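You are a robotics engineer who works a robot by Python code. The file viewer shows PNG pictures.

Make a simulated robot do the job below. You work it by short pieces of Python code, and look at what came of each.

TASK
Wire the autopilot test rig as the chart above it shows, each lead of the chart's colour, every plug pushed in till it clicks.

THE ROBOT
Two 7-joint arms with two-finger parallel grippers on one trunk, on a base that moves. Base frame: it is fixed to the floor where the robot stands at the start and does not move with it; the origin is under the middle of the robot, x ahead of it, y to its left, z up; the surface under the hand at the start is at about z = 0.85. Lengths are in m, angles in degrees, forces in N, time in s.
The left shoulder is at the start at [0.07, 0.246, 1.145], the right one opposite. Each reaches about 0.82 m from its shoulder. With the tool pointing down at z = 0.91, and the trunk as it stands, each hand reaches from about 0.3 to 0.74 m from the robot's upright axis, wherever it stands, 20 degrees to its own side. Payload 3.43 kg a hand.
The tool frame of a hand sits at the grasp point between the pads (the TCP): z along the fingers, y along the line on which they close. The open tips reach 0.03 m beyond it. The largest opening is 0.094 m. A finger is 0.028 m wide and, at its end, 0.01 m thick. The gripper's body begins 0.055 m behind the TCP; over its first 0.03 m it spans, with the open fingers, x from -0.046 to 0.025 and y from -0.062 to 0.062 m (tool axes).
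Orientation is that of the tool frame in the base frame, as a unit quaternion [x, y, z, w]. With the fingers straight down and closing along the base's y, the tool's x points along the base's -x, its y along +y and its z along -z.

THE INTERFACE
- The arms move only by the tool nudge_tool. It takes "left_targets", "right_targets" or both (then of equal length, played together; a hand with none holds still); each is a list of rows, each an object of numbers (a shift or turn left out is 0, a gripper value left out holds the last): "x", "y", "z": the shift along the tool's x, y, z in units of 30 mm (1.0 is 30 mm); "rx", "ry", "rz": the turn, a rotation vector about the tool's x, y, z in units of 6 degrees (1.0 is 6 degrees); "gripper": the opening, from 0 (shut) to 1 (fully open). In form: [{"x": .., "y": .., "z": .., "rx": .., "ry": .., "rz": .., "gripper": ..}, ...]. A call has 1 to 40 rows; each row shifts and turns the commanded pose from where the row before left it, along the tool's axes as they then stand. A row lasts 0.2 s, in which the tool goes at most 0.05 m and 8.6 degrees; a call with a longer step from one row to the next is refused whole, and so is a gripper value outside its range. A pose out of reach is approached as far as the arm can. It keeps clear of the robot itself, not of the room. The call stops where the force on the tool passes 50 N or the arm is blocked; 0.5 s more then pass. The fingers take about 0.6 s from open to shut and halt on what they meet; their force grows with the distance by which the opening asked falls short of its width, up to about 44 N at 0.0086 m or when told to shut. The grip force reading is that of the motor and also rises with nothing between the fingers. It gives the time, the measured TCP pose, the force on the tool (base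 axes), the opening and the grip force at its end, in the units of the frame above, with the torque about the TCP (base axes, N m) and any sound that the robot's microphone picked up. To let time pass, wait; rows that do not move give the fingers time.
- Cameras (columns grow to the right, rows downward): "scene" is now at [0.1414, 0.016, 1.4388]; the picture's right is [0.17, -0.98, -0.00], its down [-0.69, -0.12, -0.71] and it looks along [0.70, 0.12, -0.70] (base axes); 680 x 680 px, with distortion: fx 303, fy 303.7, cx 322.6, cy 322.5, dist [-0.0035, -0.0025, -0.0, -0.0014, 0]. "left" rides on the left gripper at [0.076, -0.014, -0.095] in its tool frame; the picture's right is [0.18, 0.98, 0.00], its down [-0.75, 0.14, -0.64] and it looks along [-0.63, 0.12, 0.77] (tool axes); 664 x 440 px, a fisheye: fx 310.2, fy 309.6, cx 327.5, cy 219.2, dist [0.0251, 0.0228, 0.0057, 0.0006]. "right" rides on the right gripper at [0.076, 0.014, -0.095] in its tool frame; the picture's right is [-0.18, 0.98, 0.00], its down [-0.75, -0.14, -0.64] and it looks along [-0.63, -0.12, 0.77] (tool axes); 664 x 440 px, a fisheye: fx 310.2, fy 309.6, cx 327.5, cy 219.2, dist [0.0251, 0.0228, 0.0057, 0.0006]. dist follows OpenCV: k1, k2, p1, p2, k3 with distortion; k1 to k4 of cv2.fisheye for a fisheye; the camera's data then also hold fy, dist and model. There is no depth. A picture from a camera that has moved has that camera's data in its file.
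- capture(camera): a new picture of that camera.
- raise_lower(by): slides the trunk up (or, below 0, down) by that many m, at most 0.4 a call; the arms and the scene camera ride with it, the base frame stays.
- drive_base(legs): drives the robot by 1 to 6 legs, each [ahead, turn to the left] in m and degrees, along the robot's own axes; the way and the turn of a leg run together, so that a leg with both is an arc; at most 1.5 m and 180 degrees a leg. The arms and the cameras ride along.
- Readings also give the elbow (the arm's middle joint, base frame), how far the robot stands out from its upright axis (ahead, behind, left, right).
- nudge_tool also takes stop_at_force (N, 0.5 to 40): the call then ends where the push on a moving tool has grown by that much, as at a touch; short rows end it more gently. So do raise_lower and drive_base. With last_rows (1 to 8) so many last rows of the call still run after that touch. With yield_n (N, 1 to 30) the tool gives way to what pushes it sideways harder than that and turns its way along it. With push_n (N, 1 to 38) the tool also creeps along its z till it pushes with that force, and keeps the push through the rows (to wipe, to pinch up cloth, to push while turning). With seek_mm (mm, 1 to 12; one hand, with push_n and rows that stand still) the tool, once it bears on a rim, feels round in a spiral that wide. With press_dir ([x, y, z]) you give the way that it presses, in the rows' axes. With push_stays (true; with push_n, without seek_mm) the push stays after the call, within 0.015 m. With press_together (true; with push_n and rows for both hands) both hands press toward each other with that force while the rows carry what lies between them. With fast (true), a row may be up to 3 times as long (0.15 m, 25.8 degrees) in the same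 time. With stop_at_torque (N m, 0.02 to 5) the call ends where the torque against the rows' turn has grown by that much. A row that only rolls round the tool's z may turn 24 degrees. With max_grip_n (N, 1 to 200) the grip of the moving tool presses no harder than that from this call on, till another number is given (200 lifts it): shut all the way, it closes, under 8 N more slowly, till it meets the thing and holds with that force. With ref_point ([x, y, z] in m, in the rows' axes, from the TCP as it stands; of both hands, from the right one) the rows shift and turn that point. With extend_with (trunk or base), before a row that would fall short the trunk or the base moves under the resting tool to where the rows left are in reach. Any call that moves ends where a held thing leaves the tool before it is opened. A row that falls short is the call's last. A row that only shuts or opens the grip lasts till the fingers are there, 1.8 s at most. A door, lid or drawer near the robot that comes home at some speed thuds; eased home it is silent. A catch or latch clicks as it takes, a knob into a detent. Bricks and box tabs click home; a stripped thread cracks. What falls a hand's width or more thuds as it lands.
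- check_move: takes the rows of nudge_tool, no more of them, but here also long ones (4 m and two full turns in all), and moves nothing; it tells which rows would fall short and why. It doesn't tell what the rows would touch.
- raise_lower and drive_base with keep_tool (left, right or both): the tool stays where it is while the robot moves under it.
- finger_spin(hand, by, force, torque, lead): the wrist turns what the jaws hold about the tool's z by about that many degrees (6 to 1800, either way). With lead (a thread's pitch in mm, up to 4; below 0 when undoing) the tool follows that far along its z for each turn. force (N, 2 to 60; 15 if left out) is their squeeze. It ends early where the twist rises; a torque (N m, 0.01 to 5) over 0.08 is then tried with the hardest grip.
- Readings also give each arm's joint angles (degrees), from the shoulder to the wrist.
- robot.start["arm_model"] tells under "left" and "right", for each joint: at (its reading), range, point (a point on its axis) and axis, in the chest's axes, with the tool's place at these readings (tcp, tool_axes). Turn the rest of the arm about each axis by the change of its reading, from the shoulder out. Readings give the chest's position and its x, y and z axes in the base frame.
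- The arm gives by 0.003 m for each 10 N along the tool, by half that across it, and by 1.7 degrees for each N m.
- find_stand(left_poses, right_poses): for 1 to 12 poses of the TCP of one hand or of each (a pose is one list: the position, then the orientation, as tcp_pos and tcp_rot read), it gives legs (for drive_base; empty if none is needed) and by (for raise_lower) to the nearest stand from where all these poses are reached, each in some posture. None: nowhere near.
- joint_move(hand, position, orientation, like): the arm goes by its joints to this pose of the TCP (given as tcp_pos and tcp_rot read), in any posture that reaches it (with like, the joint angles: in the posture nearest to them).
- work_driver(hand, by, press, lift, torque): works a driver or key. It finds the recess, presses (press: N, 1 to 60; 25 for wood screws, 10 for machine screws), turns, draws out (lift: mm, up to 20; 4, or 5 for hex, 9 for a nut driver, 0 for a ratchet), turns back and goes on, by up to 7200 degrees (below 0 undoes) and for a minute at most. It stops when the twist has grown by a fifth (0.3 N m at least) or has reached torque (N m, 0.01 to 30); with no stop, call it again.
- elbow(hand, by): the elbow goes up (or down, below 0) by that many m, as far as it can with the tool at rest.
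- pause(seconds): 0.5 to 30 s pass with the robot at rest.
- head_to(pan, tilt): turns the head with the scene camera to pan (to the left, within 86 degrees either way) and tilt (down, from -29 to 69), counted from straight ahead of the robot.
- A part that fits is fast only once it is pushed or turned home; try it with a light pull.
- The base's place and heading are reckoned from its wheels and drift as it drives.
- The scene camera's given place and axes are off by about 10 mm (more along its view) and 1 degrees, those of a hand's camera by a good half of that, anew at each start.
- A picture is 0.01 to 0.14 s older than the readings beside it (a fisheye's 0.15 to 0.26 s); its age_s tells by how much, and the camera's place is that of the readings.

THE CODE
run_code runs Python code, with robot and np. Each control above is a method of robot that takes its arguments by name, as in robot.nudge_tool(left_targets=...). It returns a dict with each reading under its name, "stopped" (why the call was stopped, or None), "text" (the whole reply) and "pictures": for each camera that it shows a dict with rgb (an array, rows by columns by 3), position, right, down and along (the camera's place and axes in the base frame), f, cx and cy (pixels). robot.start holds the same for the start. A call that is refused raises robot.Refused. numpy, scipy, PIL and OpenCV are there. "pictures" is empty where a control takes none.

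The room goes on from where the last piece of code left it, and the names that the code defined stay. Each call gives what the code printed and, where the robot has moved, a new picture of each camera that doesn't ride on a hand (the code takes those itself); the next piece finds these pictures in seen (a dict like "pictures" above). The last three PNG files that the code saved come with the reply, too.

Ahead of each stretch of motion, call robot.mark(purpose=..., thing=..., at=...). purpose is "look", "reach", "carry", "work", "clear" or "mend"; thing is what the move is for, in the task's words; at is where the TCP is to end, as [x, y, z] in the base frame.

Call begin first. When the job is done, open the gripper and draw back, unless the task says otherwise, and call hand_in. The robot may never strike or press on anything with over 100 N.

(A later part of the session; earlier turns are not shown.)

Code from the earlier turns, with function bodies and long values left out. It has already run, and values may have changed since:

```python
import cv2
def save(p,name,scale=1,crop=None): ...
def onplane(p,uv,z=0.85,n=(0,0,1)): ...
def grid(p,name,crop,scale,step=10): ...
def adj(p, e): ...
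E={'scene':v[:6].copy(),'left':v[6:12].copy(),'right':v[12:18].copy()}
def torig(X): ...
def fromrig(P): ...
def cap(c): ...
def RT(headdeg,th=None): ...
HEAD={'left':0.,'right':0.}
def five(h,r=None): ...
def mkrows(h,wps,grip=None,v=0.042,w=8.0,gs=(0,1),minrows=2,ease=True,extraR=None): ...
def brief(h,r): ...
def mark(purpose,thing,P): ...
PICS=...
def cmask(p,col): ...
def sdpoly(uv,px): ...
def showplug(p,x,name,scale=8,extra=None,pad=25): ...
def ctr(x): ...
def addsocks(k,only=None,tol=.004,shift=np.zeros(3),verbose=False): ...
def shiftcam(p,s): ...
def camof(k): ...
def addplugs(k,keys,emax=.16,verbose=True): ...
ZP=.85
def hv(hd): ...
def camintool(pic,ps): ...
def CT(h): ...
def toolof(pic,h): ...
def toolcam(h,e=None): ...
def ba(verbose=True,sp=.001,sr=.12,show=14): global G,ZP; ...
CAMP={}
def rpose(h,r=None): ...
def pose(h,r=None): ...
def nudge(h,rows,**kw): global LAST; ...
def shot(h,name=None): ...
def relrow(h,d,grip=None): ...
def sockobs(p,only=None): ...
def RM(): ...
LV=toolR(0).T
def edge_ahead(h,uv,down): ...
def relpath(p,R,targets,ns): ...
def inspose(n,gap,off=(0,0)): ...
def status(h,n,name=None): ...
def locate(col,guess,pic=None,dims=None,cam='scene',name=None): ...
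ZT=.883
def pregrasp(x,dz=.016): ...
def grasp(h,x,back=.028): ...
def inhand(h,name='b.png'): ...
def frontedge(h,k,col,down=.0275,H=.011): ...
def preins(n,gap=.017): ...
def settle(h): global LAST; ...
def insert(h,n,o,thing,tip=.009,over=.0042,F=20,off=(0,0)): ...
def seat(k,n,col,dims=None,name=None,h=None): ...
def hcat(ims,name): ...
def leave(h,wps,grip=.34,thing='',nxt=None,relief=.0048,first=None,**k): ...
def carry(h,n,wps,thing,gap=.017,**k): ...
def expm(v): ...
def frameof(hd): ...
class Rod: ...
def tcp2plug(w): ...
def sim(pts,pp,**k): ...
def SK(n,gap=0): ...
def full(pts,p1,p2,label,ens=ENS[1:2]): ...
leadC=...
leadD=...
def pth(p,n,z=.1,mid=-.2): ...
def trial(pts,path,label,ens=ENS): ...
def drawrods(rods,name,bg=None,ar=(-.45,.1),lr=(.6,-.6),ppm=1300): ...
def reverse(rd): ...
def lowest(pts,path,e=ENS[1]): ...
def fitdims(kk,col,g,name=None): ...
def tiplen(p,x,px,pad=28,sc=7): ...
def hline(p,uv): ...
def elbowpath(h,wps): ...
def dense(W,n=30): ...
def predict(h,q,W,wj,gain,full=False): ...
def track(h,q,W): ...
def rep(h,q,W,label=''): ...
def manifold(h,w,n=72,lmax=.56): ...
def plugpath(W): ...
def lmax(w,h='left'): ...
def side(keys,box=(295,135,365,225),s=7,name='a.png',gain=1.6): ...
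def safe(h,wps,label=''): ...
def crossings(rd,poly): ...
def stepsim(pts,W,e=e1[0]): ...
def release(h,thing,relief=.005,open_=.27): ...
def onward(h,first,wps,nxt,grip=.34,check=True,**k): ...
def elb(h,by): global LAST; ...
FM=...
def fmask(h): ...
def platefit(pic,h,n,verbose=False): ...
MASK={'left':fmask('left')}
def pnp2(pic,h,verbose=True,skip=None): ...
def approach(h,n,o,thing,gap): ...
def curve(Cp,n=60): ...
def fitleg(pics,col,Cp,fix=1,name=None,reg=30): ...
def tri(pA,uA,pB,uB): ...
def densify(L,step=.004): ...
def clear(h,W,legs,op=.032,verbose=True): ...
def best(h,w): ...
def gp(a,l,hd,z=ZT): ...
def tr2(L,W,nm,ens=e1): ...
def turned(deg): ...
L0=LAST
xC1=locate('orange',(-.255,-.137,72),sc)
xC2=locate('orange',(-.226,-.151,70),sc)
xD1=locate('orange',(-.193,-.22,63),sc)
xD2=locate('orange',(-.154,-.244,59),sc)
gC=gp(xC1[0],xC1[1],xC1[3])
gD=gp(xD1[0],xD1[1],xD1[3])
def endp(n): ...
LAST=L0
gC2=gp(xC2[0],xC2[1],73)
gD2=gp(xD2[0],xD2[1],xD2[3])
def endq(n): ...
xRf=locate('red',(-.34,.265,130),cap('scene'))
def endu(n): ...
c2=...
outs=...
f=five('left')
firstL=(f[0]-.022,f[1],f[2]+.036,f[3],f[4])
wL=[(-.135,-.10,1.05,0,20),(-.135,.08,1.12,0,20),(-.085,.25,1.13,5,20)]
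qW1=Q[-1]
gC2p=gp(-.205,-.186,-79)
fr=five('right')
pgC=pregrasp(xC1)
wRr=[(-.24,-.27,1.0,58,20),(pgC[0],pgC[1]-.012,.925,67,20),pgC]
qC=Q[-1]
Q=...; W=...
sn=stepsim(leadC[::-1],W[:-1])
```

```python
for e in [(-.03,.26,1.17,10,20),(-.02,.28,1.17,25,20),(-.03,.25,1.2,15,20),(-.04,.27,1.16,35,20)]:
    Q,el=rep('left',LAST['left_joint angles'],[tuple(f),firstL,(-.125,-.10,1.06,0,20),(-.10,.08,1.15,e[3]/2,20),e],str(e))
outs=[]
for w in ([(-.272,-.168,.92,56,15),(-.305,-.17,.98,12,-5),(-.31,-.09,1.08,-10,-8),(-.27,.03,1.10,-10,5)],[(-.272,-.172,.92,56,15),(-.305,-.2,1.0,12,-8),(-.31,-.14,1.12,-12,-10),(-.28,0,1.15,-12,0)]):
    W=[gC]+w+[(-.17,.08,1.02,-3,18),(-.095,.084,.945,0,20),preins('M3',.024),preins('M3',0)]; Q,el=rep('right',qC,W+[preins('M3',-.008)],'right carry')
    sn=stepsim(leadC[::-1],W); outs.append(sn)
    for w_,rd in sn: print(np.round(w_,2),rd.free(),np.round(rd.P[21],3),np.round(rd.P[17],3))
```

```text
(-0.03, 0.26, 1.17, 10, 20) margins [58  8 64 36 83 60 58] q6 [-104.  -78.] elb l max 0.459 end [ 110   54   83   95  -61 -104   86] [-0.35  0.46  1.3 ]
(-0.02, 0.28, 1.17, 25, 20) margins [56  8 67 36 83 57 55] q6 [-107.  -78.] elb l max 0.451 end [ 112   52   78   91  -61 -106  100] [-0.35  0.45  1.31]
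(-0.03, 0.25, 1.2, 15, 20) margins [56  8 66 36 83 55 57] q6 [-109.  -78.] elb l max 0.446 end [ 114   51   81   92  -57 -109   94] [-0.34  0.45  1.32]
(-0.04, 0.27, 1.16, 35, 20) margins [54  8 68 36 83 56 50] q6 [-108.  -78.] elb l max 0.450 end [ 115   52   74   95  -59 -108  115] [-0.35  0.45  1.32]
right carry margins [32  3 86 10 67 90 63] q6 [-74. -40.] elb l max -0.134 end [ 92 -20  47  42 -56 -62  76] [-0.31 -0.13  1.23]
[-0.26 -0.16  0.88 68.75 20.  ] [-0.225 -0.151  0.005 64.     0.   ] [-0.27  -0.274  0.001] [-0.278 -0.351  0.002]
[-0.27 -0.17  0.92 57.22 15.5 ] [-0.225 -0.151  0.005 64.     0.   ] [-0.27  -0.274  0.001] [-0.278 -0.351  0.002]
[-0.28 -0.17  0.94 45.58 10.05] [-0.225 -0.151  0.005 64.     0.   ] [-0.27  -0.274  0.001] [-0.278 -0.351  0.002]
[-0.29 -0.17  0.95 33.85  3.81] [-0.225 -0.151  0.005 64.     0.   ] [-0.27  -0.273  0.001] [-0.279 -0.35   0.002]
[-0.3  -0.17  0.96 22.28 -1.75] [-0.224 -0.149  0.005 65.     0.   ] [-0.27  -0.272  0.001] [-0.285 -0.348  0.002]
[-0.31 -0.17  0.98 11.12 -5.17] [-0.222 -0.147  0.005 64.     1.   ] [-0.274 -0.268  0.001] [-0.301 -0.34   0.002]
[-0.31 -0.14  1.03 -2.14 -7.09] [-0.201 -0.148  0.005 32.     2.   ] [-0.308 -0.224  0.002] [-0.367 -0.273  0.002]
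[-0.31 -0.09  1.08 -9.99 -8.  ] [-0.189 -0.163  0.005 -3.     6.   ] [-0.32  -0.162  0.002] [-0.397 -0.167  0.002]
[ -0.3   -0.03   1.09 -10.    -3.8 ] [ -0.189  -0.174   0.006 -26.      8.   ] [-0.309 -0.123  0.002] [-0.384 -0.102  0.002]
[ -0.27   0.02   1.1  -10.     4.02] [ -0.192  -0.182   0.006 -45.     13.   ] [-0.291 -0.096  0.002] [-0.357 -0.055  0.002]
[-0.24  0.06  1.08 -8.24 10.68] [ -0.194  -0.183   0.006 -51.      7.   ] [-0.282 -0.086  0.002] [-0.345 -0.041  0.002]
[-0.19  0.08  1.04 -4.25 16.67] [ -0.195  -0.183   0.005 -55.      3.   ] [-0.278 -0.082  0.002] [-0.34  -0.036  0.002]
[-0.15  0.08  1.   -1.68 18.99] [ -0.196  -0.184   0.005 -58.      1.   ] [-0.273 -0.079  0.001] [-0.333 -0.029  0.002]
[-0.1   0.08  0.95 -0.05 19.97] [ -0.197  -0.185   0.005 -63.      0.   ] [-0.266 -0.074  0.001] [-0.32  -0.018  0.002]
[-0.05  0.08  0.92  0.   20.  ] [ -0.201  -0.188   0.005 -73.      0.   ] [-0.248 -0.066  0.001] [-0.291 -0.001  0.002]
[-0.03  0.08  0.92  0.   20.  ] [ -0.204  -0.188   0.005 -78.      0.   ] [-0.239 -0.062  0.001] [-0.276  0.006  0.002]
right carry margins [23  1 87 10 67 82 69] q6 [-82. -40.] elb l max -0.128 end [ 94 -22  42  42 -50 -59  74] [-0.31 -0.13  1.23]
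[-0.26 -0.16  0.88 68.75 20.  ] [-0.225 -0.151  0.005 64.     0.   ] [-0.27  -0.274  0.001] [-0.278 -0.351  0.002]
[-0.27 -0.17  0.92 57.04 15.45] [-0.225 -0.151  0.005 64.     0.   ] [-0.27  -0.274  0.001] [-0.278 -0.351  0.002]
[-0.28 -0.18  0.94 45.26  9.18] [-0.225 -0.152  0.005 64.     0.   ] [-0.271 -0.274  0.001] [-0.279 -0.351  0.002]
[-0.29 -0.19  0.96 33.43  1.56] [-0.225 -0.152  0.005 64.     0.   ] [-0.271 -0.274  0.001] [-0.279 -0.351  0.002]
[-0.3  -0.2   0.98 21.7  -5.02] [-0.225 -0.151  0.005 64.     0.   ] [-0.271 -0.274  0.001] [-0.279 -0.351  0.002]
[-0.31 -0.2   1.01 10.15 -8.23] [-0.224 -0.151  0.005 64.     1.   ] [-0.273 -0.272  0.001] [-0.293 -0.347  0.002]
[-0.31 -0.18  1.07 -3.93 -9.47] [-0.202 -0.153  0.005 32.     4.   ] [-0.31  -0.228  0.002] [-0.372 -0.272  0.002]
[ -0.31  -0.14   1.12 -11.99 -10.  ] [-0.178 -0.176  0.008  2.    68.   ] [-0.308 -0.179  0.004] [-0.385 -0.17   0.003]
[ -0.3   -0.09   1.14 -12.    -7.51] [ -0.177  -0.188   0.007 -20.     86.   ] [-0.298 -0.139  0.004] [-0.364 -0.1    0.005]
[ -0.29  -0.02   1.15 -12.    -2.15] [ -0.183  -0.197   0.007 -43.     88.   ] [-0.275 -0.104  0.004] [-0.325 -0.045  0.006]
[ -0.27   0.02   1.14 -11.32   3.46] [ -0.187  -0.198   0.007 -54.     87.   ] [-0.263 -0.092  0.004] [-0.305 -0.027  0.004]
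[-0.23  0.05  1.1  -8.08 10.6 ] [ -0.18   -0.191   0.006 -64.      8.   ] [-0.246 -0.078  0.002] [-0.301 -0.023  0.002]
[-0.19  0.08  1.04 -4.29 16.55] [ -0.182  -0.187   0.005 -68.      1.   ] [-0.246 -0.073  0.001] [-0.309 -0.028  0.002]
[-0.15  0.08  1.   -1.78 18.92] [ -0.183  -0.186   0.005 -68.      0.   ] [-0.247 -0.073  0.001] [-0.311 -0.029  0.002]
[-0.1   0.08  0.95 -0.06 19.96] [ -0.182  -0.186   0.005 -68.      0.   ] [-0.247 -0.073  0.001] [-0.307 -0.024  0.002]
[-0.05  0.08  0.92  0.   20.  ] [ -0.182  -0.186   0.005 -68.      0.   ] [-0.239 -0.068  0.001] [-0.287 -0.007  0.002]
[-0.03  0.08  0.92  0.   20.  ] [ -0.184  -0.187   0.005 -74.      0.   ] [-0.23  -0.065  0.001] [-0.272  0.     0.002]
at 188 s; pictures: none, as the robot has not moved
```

```python
def both(wl,wr,gl=None,gr=None,skipl=0,skipr=0,**k):
    global LAST
    n=max(len(mkrows('left',wl,**k)),len(mkrows('right',wr,**k)))
    rl=mkrows('left',wl,minrows=n,**k); rr=mkrows('right',wr,minrows=n,**k)
    if gl is not None:
        for w in rl[skipl:]: w['gripper']=gl
    if gr is not None:
        for w in rr[skipr:]: w['gripper']=gr
    rl+=[{'x':0.},{'x':0.}]; rr+=[{'x':0.},{'x':0.}]
    c=robot.check_move(left_targets=rl,right_targets=rr)['text']
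    if c!='every row is in reach': print(c); raise RuntimeError('reach')
    r=robot.nudge_tool(left_targets=rl,right_targets=rr); LAST=r; CAMP.clear(); HEAD['left']=wl[-1][3]; HEAD['right']=wr[-1][3]
    brief('left',r); brief('right',r); return r
W1=(-.03,.26,1.19,20,20)
first=release('left','red plug in DC IN',relief=.0045)
wL=[first,(-.125,-.10,1.06,0,20),(-.10,.08,1.16,10,20),W1]
_=rep('left',LAST['left_joint angles'],[tuple(five('left'))]+wL)
mark('reach','third orange lead, first plug',pgC)
r=both(wL,wRr,gr=.27)
k=shot('right','a.png'); xC1=locate('orange',(xC1[0],xC1[1],xC1[3]),PICS[k][0],cam='right',name='b.png'); xC2=locate('orange',(xC2[0],xC2[1],xC2[3]),PICS[k][0],cam='right',name='c.png')
```

```text
cam-cmd [3.6 1.4 0.6] [-0.19 -1.17 -0.25] read-cam [ 1.  -0.8  0.6]
 margins [54  9 67 40 82 56 56] q6 [-108.  -77.] elb l max 0.449 end [ 114   52   79   92  -58 -108   98] [-0.35  0.45  1.31]
left t=192.6 stop: None | pose [-0.0303  0.2574  1.1908 20.0614 19.7297] F [0.4, 0.3, 0.5] w 0.0257 g 0.0 q [ 112   51   82   92  -58 -110   99] elb [-0.34  0.45  1.31]
   >> left joints allow a turn about the tool's z of: [290.0, -80.0]
   >> right joints allow a turn about the tool's z of: [160.0, -260.0]
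   >> stops so far: 1
right t=192.6 stop: None | pose [-0.2651 -0.1622  0.8981 68.5941 19.7922] F [-0.5, -0.9, 0.1] w 0.0256 g 0.1 q [106  53  41 127 -95 -42  13] elb [-0.41 -0.47  1.27]
   >> left joints allow a turn about the tool's z of: [290.0, -80.0]
   >> right joints allow a turn about the tool's z of: [160.0, -260.0]
   >> stops so far: 1
plug orange [-0.2551 -0.1337] head 71.9 err 0.20
plug orange [-0.2212 -0.1596] head 41.9 err 0.38
at 193 s; pictures: scene, a.png, b.png, c.png
```

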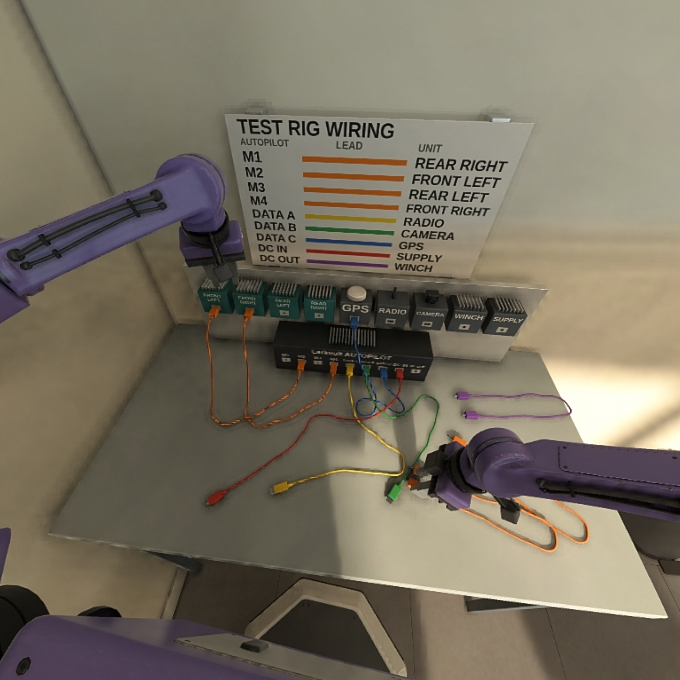

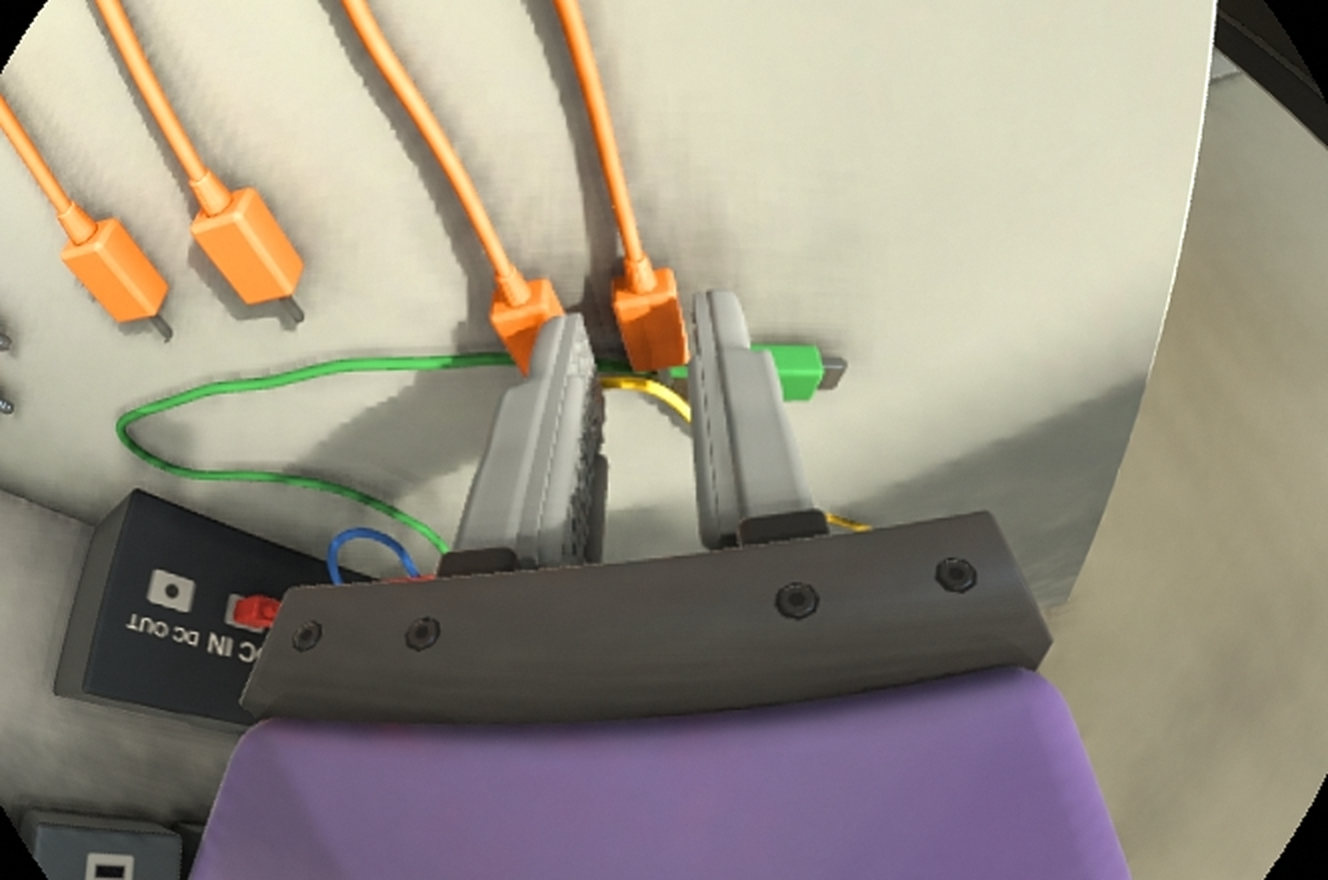

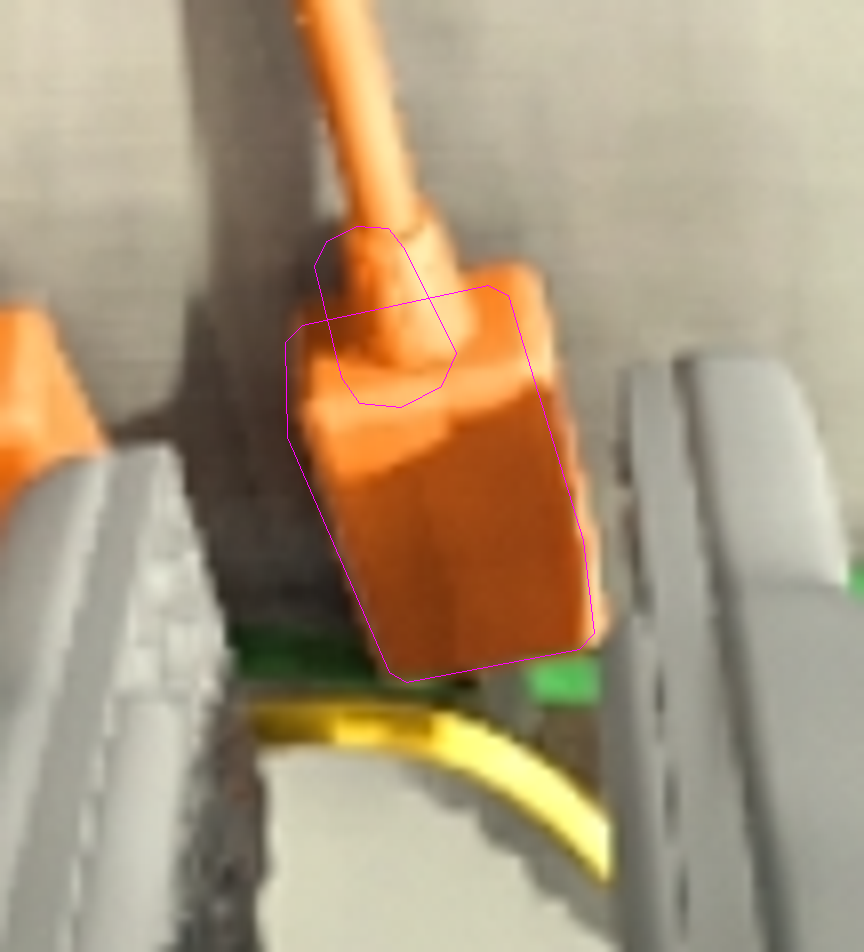

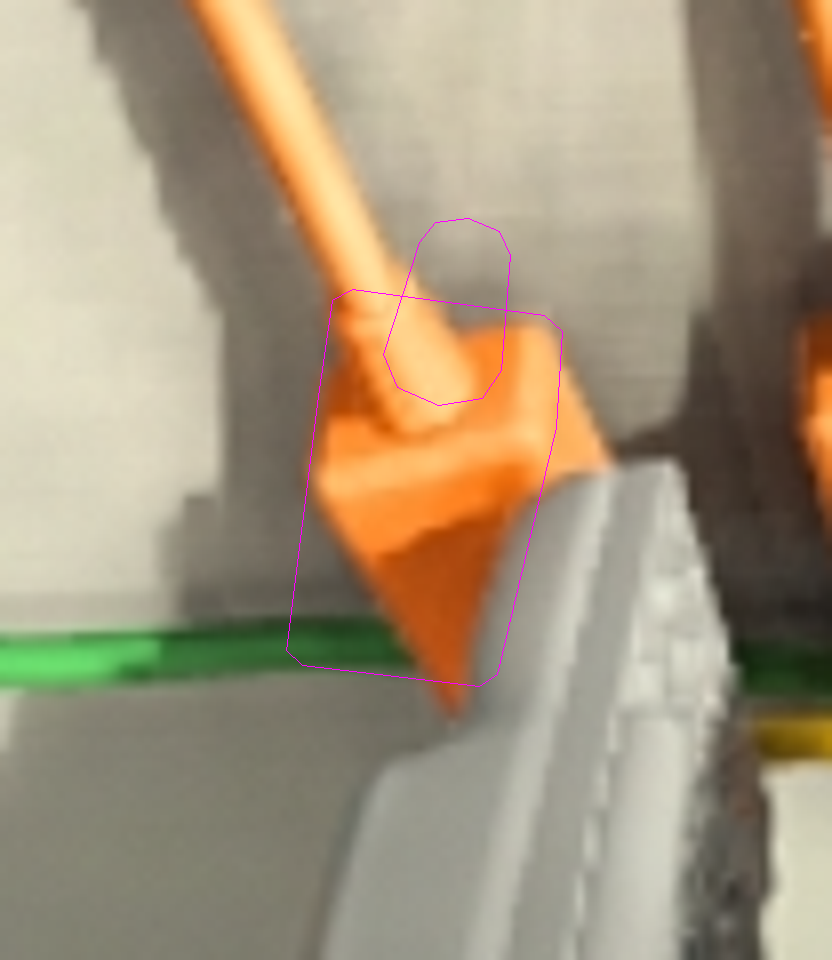

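```python
cmask0=cmask
def cmask(p,col):
    m=cmask0(p,col)
    if col=='orange':
        im=p['rgb'].astype(np.float32); hsv=cv2.cvtColor(im/255,cv2.COLOR_RGB2HSV)
        m=np.maximum(m,np.clip((im[...,0]-im[...,2]-70)/50+.5,0,1)*np.clip((50-hsv[...,0])/6,0,1)*np.clip((hsv[...,0]-10)/4,0,1)*(im[...,0]>200))
    return m
xC1=locate('orange',(xC1[0],xC1[1],70),PICS[k][0],cam='right',name='b.png')
p=adj(PICS[k][0],E['right'])
# rear-bottom corners of both plugs, on the table
print(np.round(torig(onplane(p,np.array([[496,288],[549,280],[618,277],[672,267]])/2.-.25,.85)),4))
xD1=locate('orange',(xD1[0],xD1[1],xD1[3]),PICS[k][0],cam='right',name='c.png'); xD2=locate('orange',(xD2[0],xD2[1],xD2[3]),PICS[k][0],cam='right')
sc0=cap('scene'); grid(PICS[k][0],'a.png',(230,120,380,220),8,10)
```

```text
plug orange [-0.256  -0.1346] head 70.8 err 0.22
[[-0.2318 -0.178   0.85  ]
 [-0.2448 -0.1718  0.85  ]
 [-0.26   -0.1621  0.85  ]
 [-0.2733 -0.1573  0.85  ]]
plug orange [-0.1907 -0.2205] head 64.4 err 0.19
plug orange [-0.1518 -0.2451] head 60.8 err 0.20
at 193 s; pictures: b.png, c.png, a.png
```

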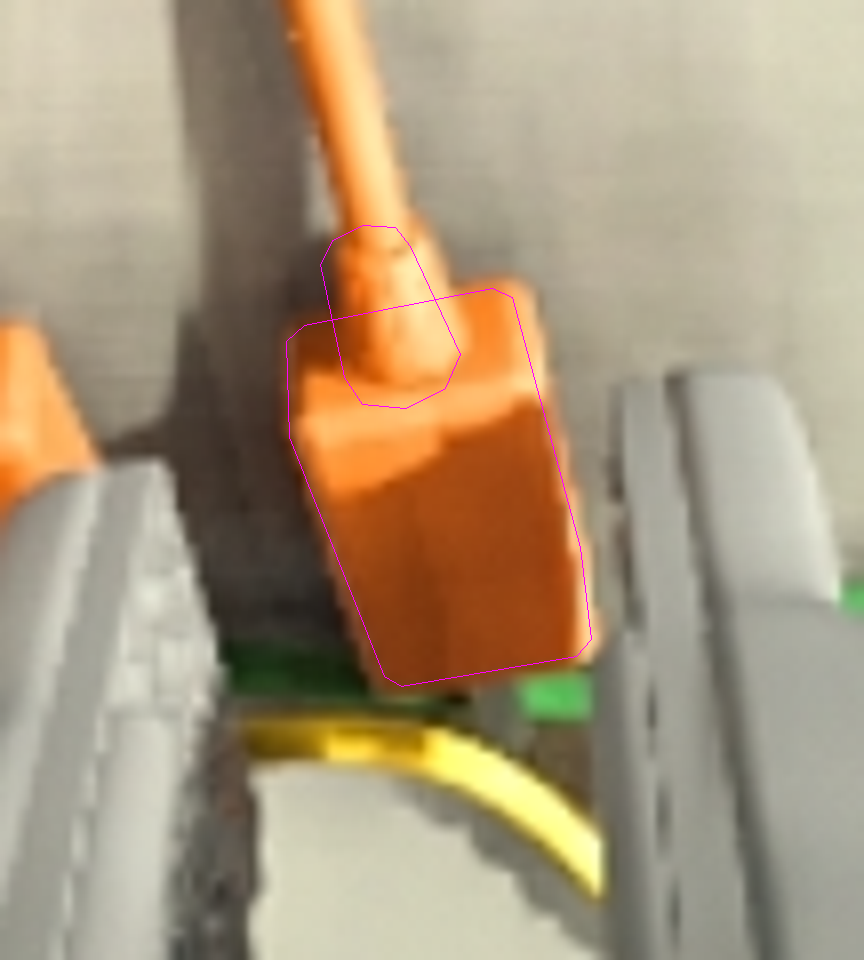

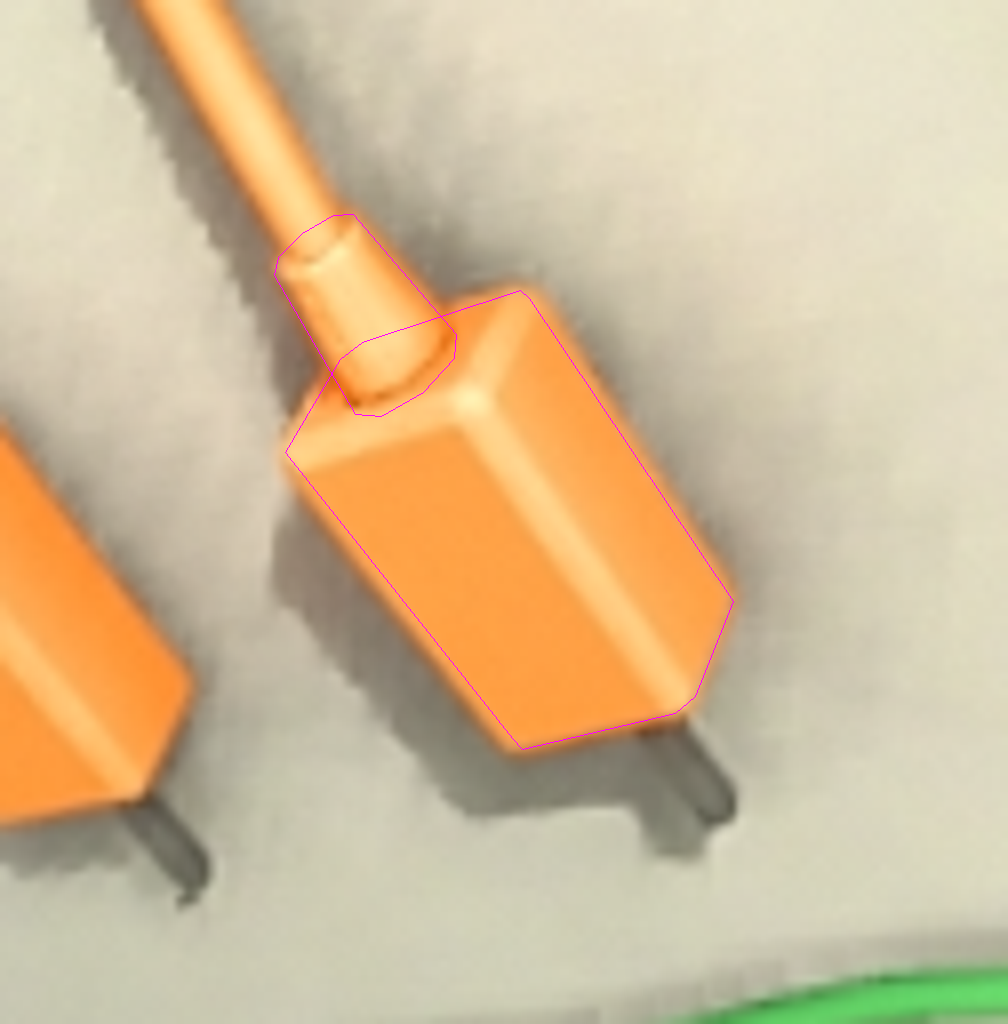

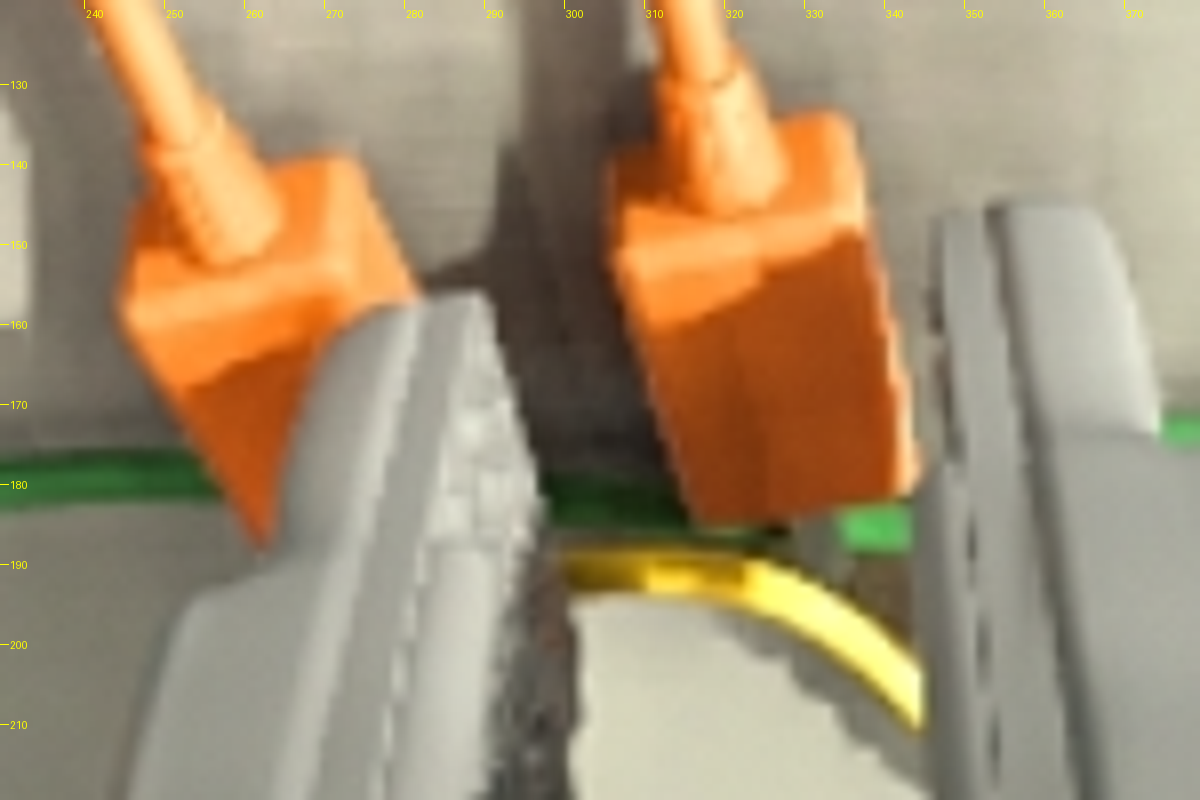

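```python
def grasp(h,x,back=.028,op=None):
    p,R=pose(h); t=np.array(x[:3])-back*hv(x[3]); Rg=RT(x[3]); z0=p[2]
    n1=max(2,int(np.ceil((z0-ZT-.005)/.0042)))
    rows=relpath(p,R,[(fromrig([t[0],t[1],z0-.002])[0],Rg),(fromrig([t[0],t[1],ZT+.005])[0],Rg),(fromrig([t[0],t[1],ZT-.006])[0],Rg)],[2,max(2,n1-1),7]) if op else relpath(p,R,[(fromrig([t[0],t[1],ZT+.005])[0],Rg),(fromrig([t[0],t[1],ZT-.006])[0],Rg)],[n1,7])
    up=dict(zip('xyz',[float(v) for v in Rg.T@[0,0,.0004]/.03]))
    if op: rows[0]['gripper']=op
    else: up['gripper']=.22
    r=nudge(h,rows+[up,{'gripper':0.}],stop_at_force=2.5,last_rows=2); HEAD[h]=x[3]; brief(h,r); return r
xC1=np.array([-.2567,-.1348,ZP,69.5])
r=grasp('right',xC1,op=.232); settle('right'); k=inhand('right'); ah=frontedge('right',k,'orange',down=.0278); save(PICS[k][0],'a.png',2)
```

```text
cam-cmd [1.6 0.5 5.7] [-0.13  0.05  0.07] read-cam [1.5 1.2 0. ]
right t=195.5 stop: None | pose [-0.2649 -0.1606  0.8831 69.5681 19.8607] F [0.2, 0.2, -0.7] w 0.0149 g 43.8 q [104  51  41 125 -97 -40  13] elb [-0.4  -0.47  1.27]
   >> right joints allow a turn about the tool's z of: [160.0, -250.0]
   >> a touch in row 9; it went on from row 12
   >> stops so far: 1
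front edge v 206.6 ahead 0.0288
at 196 s; pictures: scene, b.png, a.png
```

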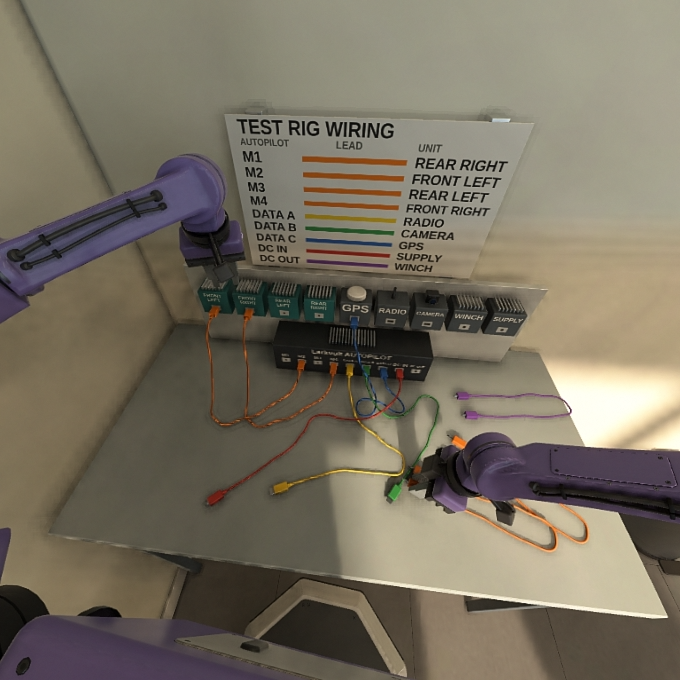

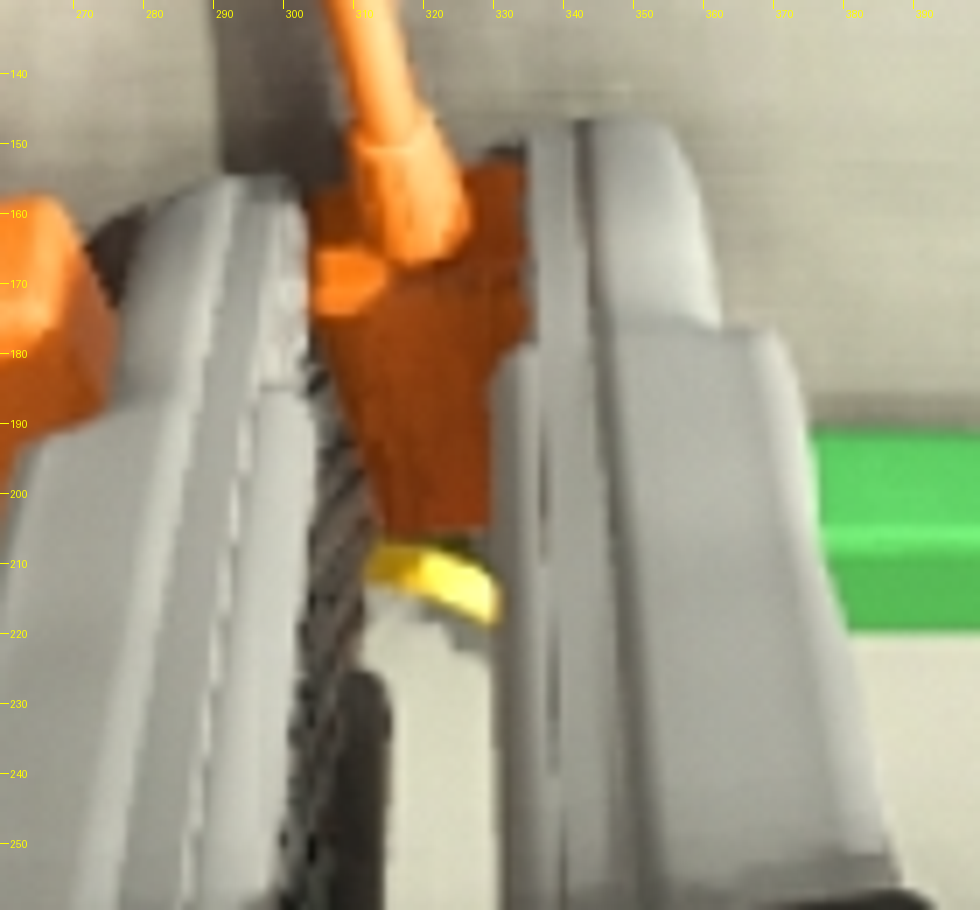

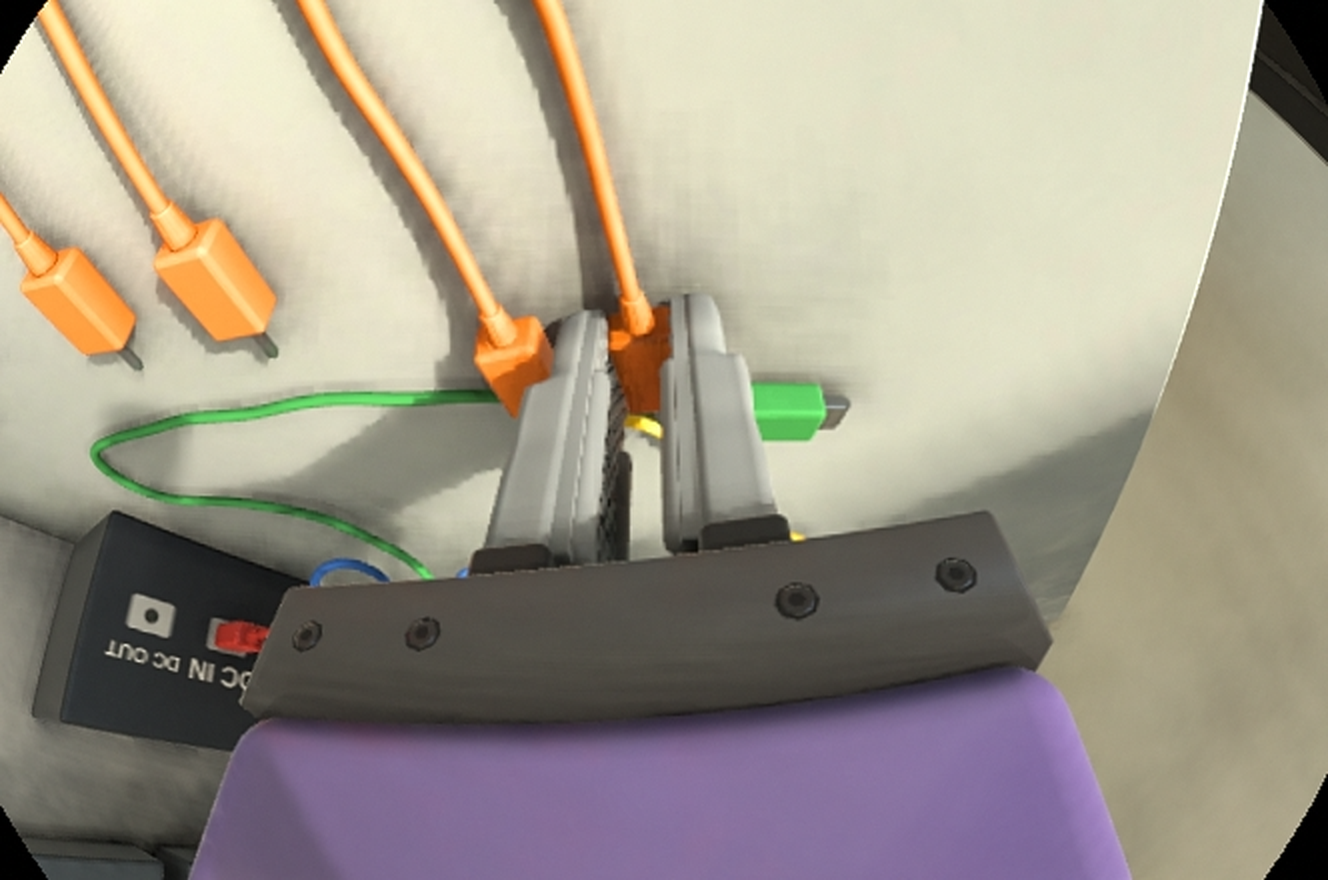

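```python
FM['right']=[[(276,159),(289,152),(303,152),(305,178),(312.5,200),(313,224),(317,228),(316.5,283),(232,290),(242,272),(249,235),(259,191),(273,186)],
 [(332,145),(358,144),(364,174),(373,175),(381,220),(390,255),(397,270),(330,278),(329,230),(328,182),(333,178)],
 [(301,155),(336,149),(331,207),(331,214),(324,214),(323,209),(312,209)],[(141,290),(497,252),(531,320),(569,440),(91,440),(118,350)]]
MASK['right']=fmask('right'); PIN=LV@np.array([ah+.0004,0,-.0278])
wC=[(-.272,-.165,.915,58,17),(-.30,-.145,.945,18,4),(-.305,-.03,1.0,-5,8),(-.16,.064,.98,0,20),(-.095,.084,.94,0,20)]
_=rep('right',LAST['right_joint angles'],[tuple(five('right'))]+wC+[preins('M3',.024),preins('M3',-.008)])
o=carry('right','M3',wC,'third orange lead, first plug to M3',gap=.024,v=.034,w=7); ah=frontedge('right',o[3],'orange',down=.0278)
```

```text
margins [49  6 86  9 66 96 46] q6 [-68. -40.] elb l max -0.147 end [ 87 -17  61  42 -70 -68  79] [-0.3  -0.15  1.21]
   cam-cmd [-0.6  1.8  0.2] [ 0.32 -0.03  0.25] read-cam [ 0.4  0.1 -0.5]
right t=201.3 stop: None | pose [-0.0538  0.0858  0.921   0.248  20.0267] F [-0.1, 0.3, -0.2] w 0.0148 g 43.9 q [ 92 -13  58  56 -71 -65  88] elb [-0.3  -0.17  1.24]
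   >> right joints allow a turn about the tool's z of: [90.0, -260.0]
   >> stops so far: 1
pnp ['M1', 'CAM', 'WINCH'] res 0.04 corr [0.6 1.2 0.2] [-0.02  0.06  0.02]
R74 plug front - socket mm [-23.72   2.69   1.25] tip [2.74 1.26] rot [ 0.36 -0.06  0.29]
front edge v 206.5 ahead 0.0287
at 201 s; pictures: scene, a.png, b.png
```

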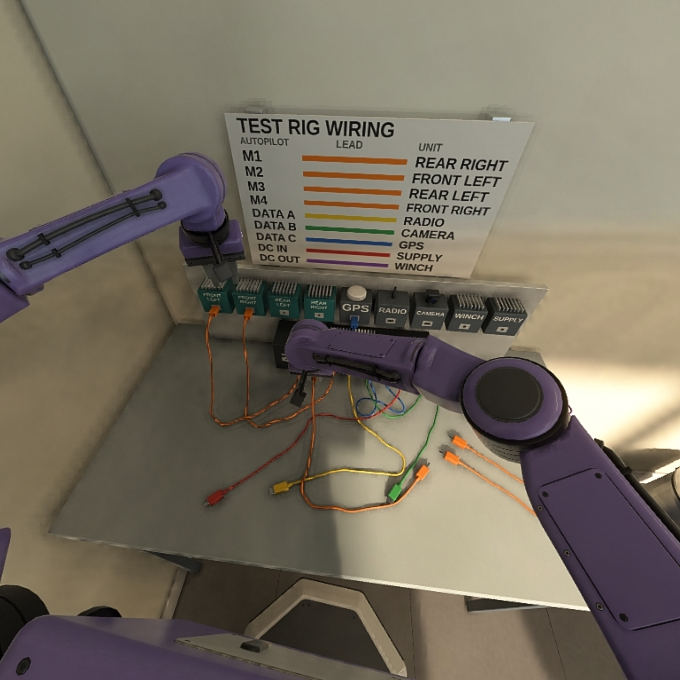

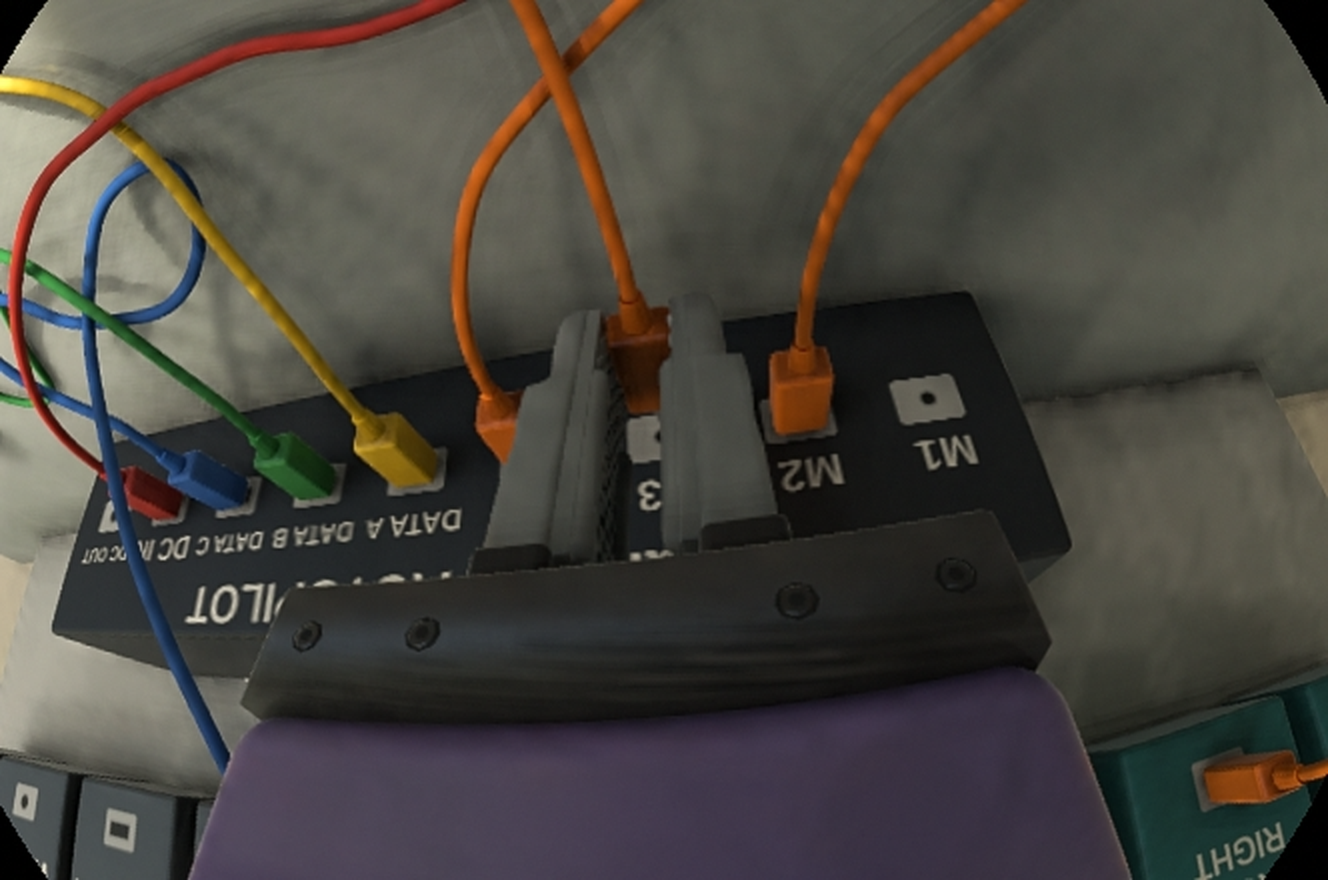

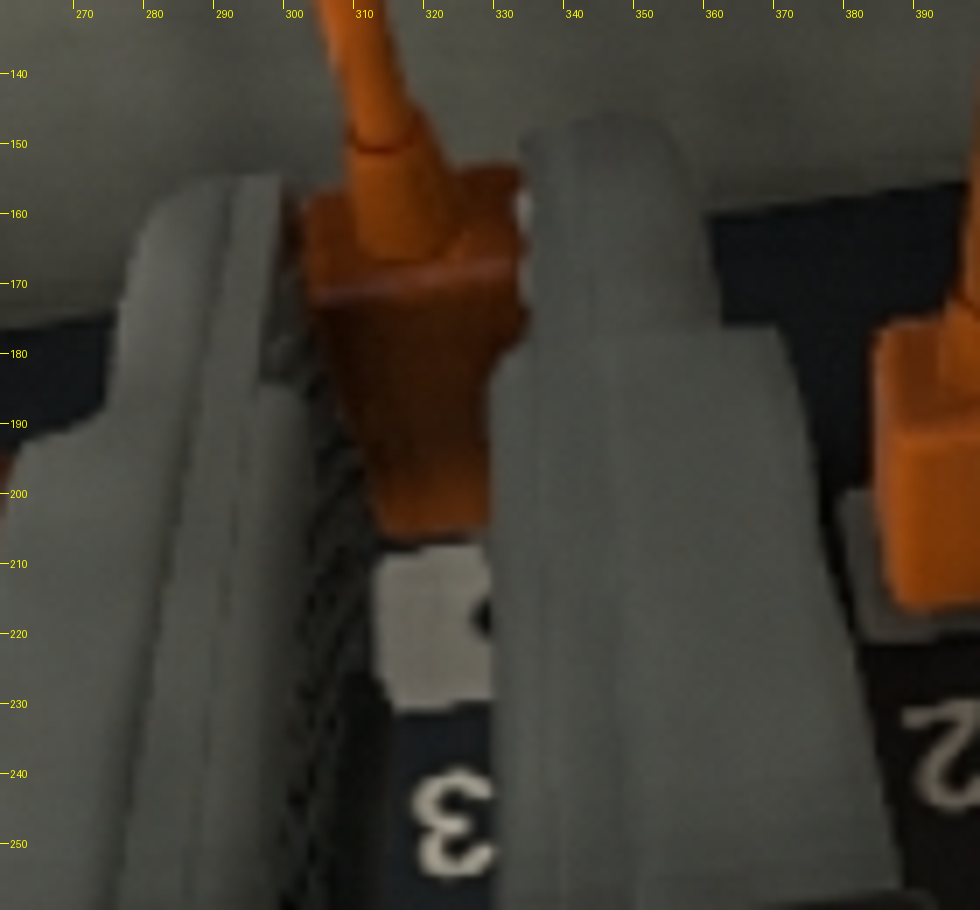

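```python
o=approach('right','M3',o,'orange plug into M3',.018)
if max(abs(o[2][1]),abs(o[2][2]))<.0012:
    o=insert('right','M3',o,'orange plug into M3',tip=.013,over=.0072,F=22)
```

```text
cam-cmd [-0.6 -0.2  2.1] [-0.12 -0.13 -0.34] read-cam [0.1 0.  0.5]
right t=202.6 stop: None | pose [-0.0487  0.0832  0.9218 -0.3781 20.0943] F [0.6, 0.4, 0.3] w 0.0148 g 43.7 q [ 92 -14  58  54 -71 -66  87] elb [-0.3  -0.16  1.23]
   >> right joints allow a turn about the tool's z of: [90.0, -260.0]
   >> stops so far: 1
pnp ['M1', 'CAM'] res 0.04 corr [0.6 0.1 1.5] [ 0.02  0.06 -0.11]
R75 plug front - socket mm [-17.97  -0.45   0.41] tip [-0.49  0.42] rot [-0.22 -0.06 -0.27]
   cam-cmd [-13.    0.1  -2.2] [0.04 1.16 0.19] read-cam [ 0.7  0.2 -0.2]
right t=206.1 stop: stopped in row 15 (right hand): the force on the tool changed by as much as was asked; the commanded pose now lies on the row's line, as far along as the tool got | pose [-0.0365  0.0835  0.9193  0.0878 18.8675] F [-0.3, 0.7, -4.0] w 0.0148 g 44.4 q [ 90 -15  58  48 -68 -67  82] elb [-0.3  -0.16  1.22]
   >> right joints allow a turn about the tool's z of: [90.0, -250.0]
   >> stops so far: 1
   >> stopped in row 15 (right hand): the force on the tool changed by as much as was asked; the commanded pose now lies on the row's line, as far along as the tool got
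pnp ['M1', 'CAM'] res 0.02 corr [ 1.1 -0.5 -1.8] [-0.    0.01 -0.01]
R76 plug front - socket mm [-9.43  0.98 -1.58] tip [ 1.   -1.76] rot [0.1  1.13 0.1 ]
at 206 s; pictures: scene, b.png
```

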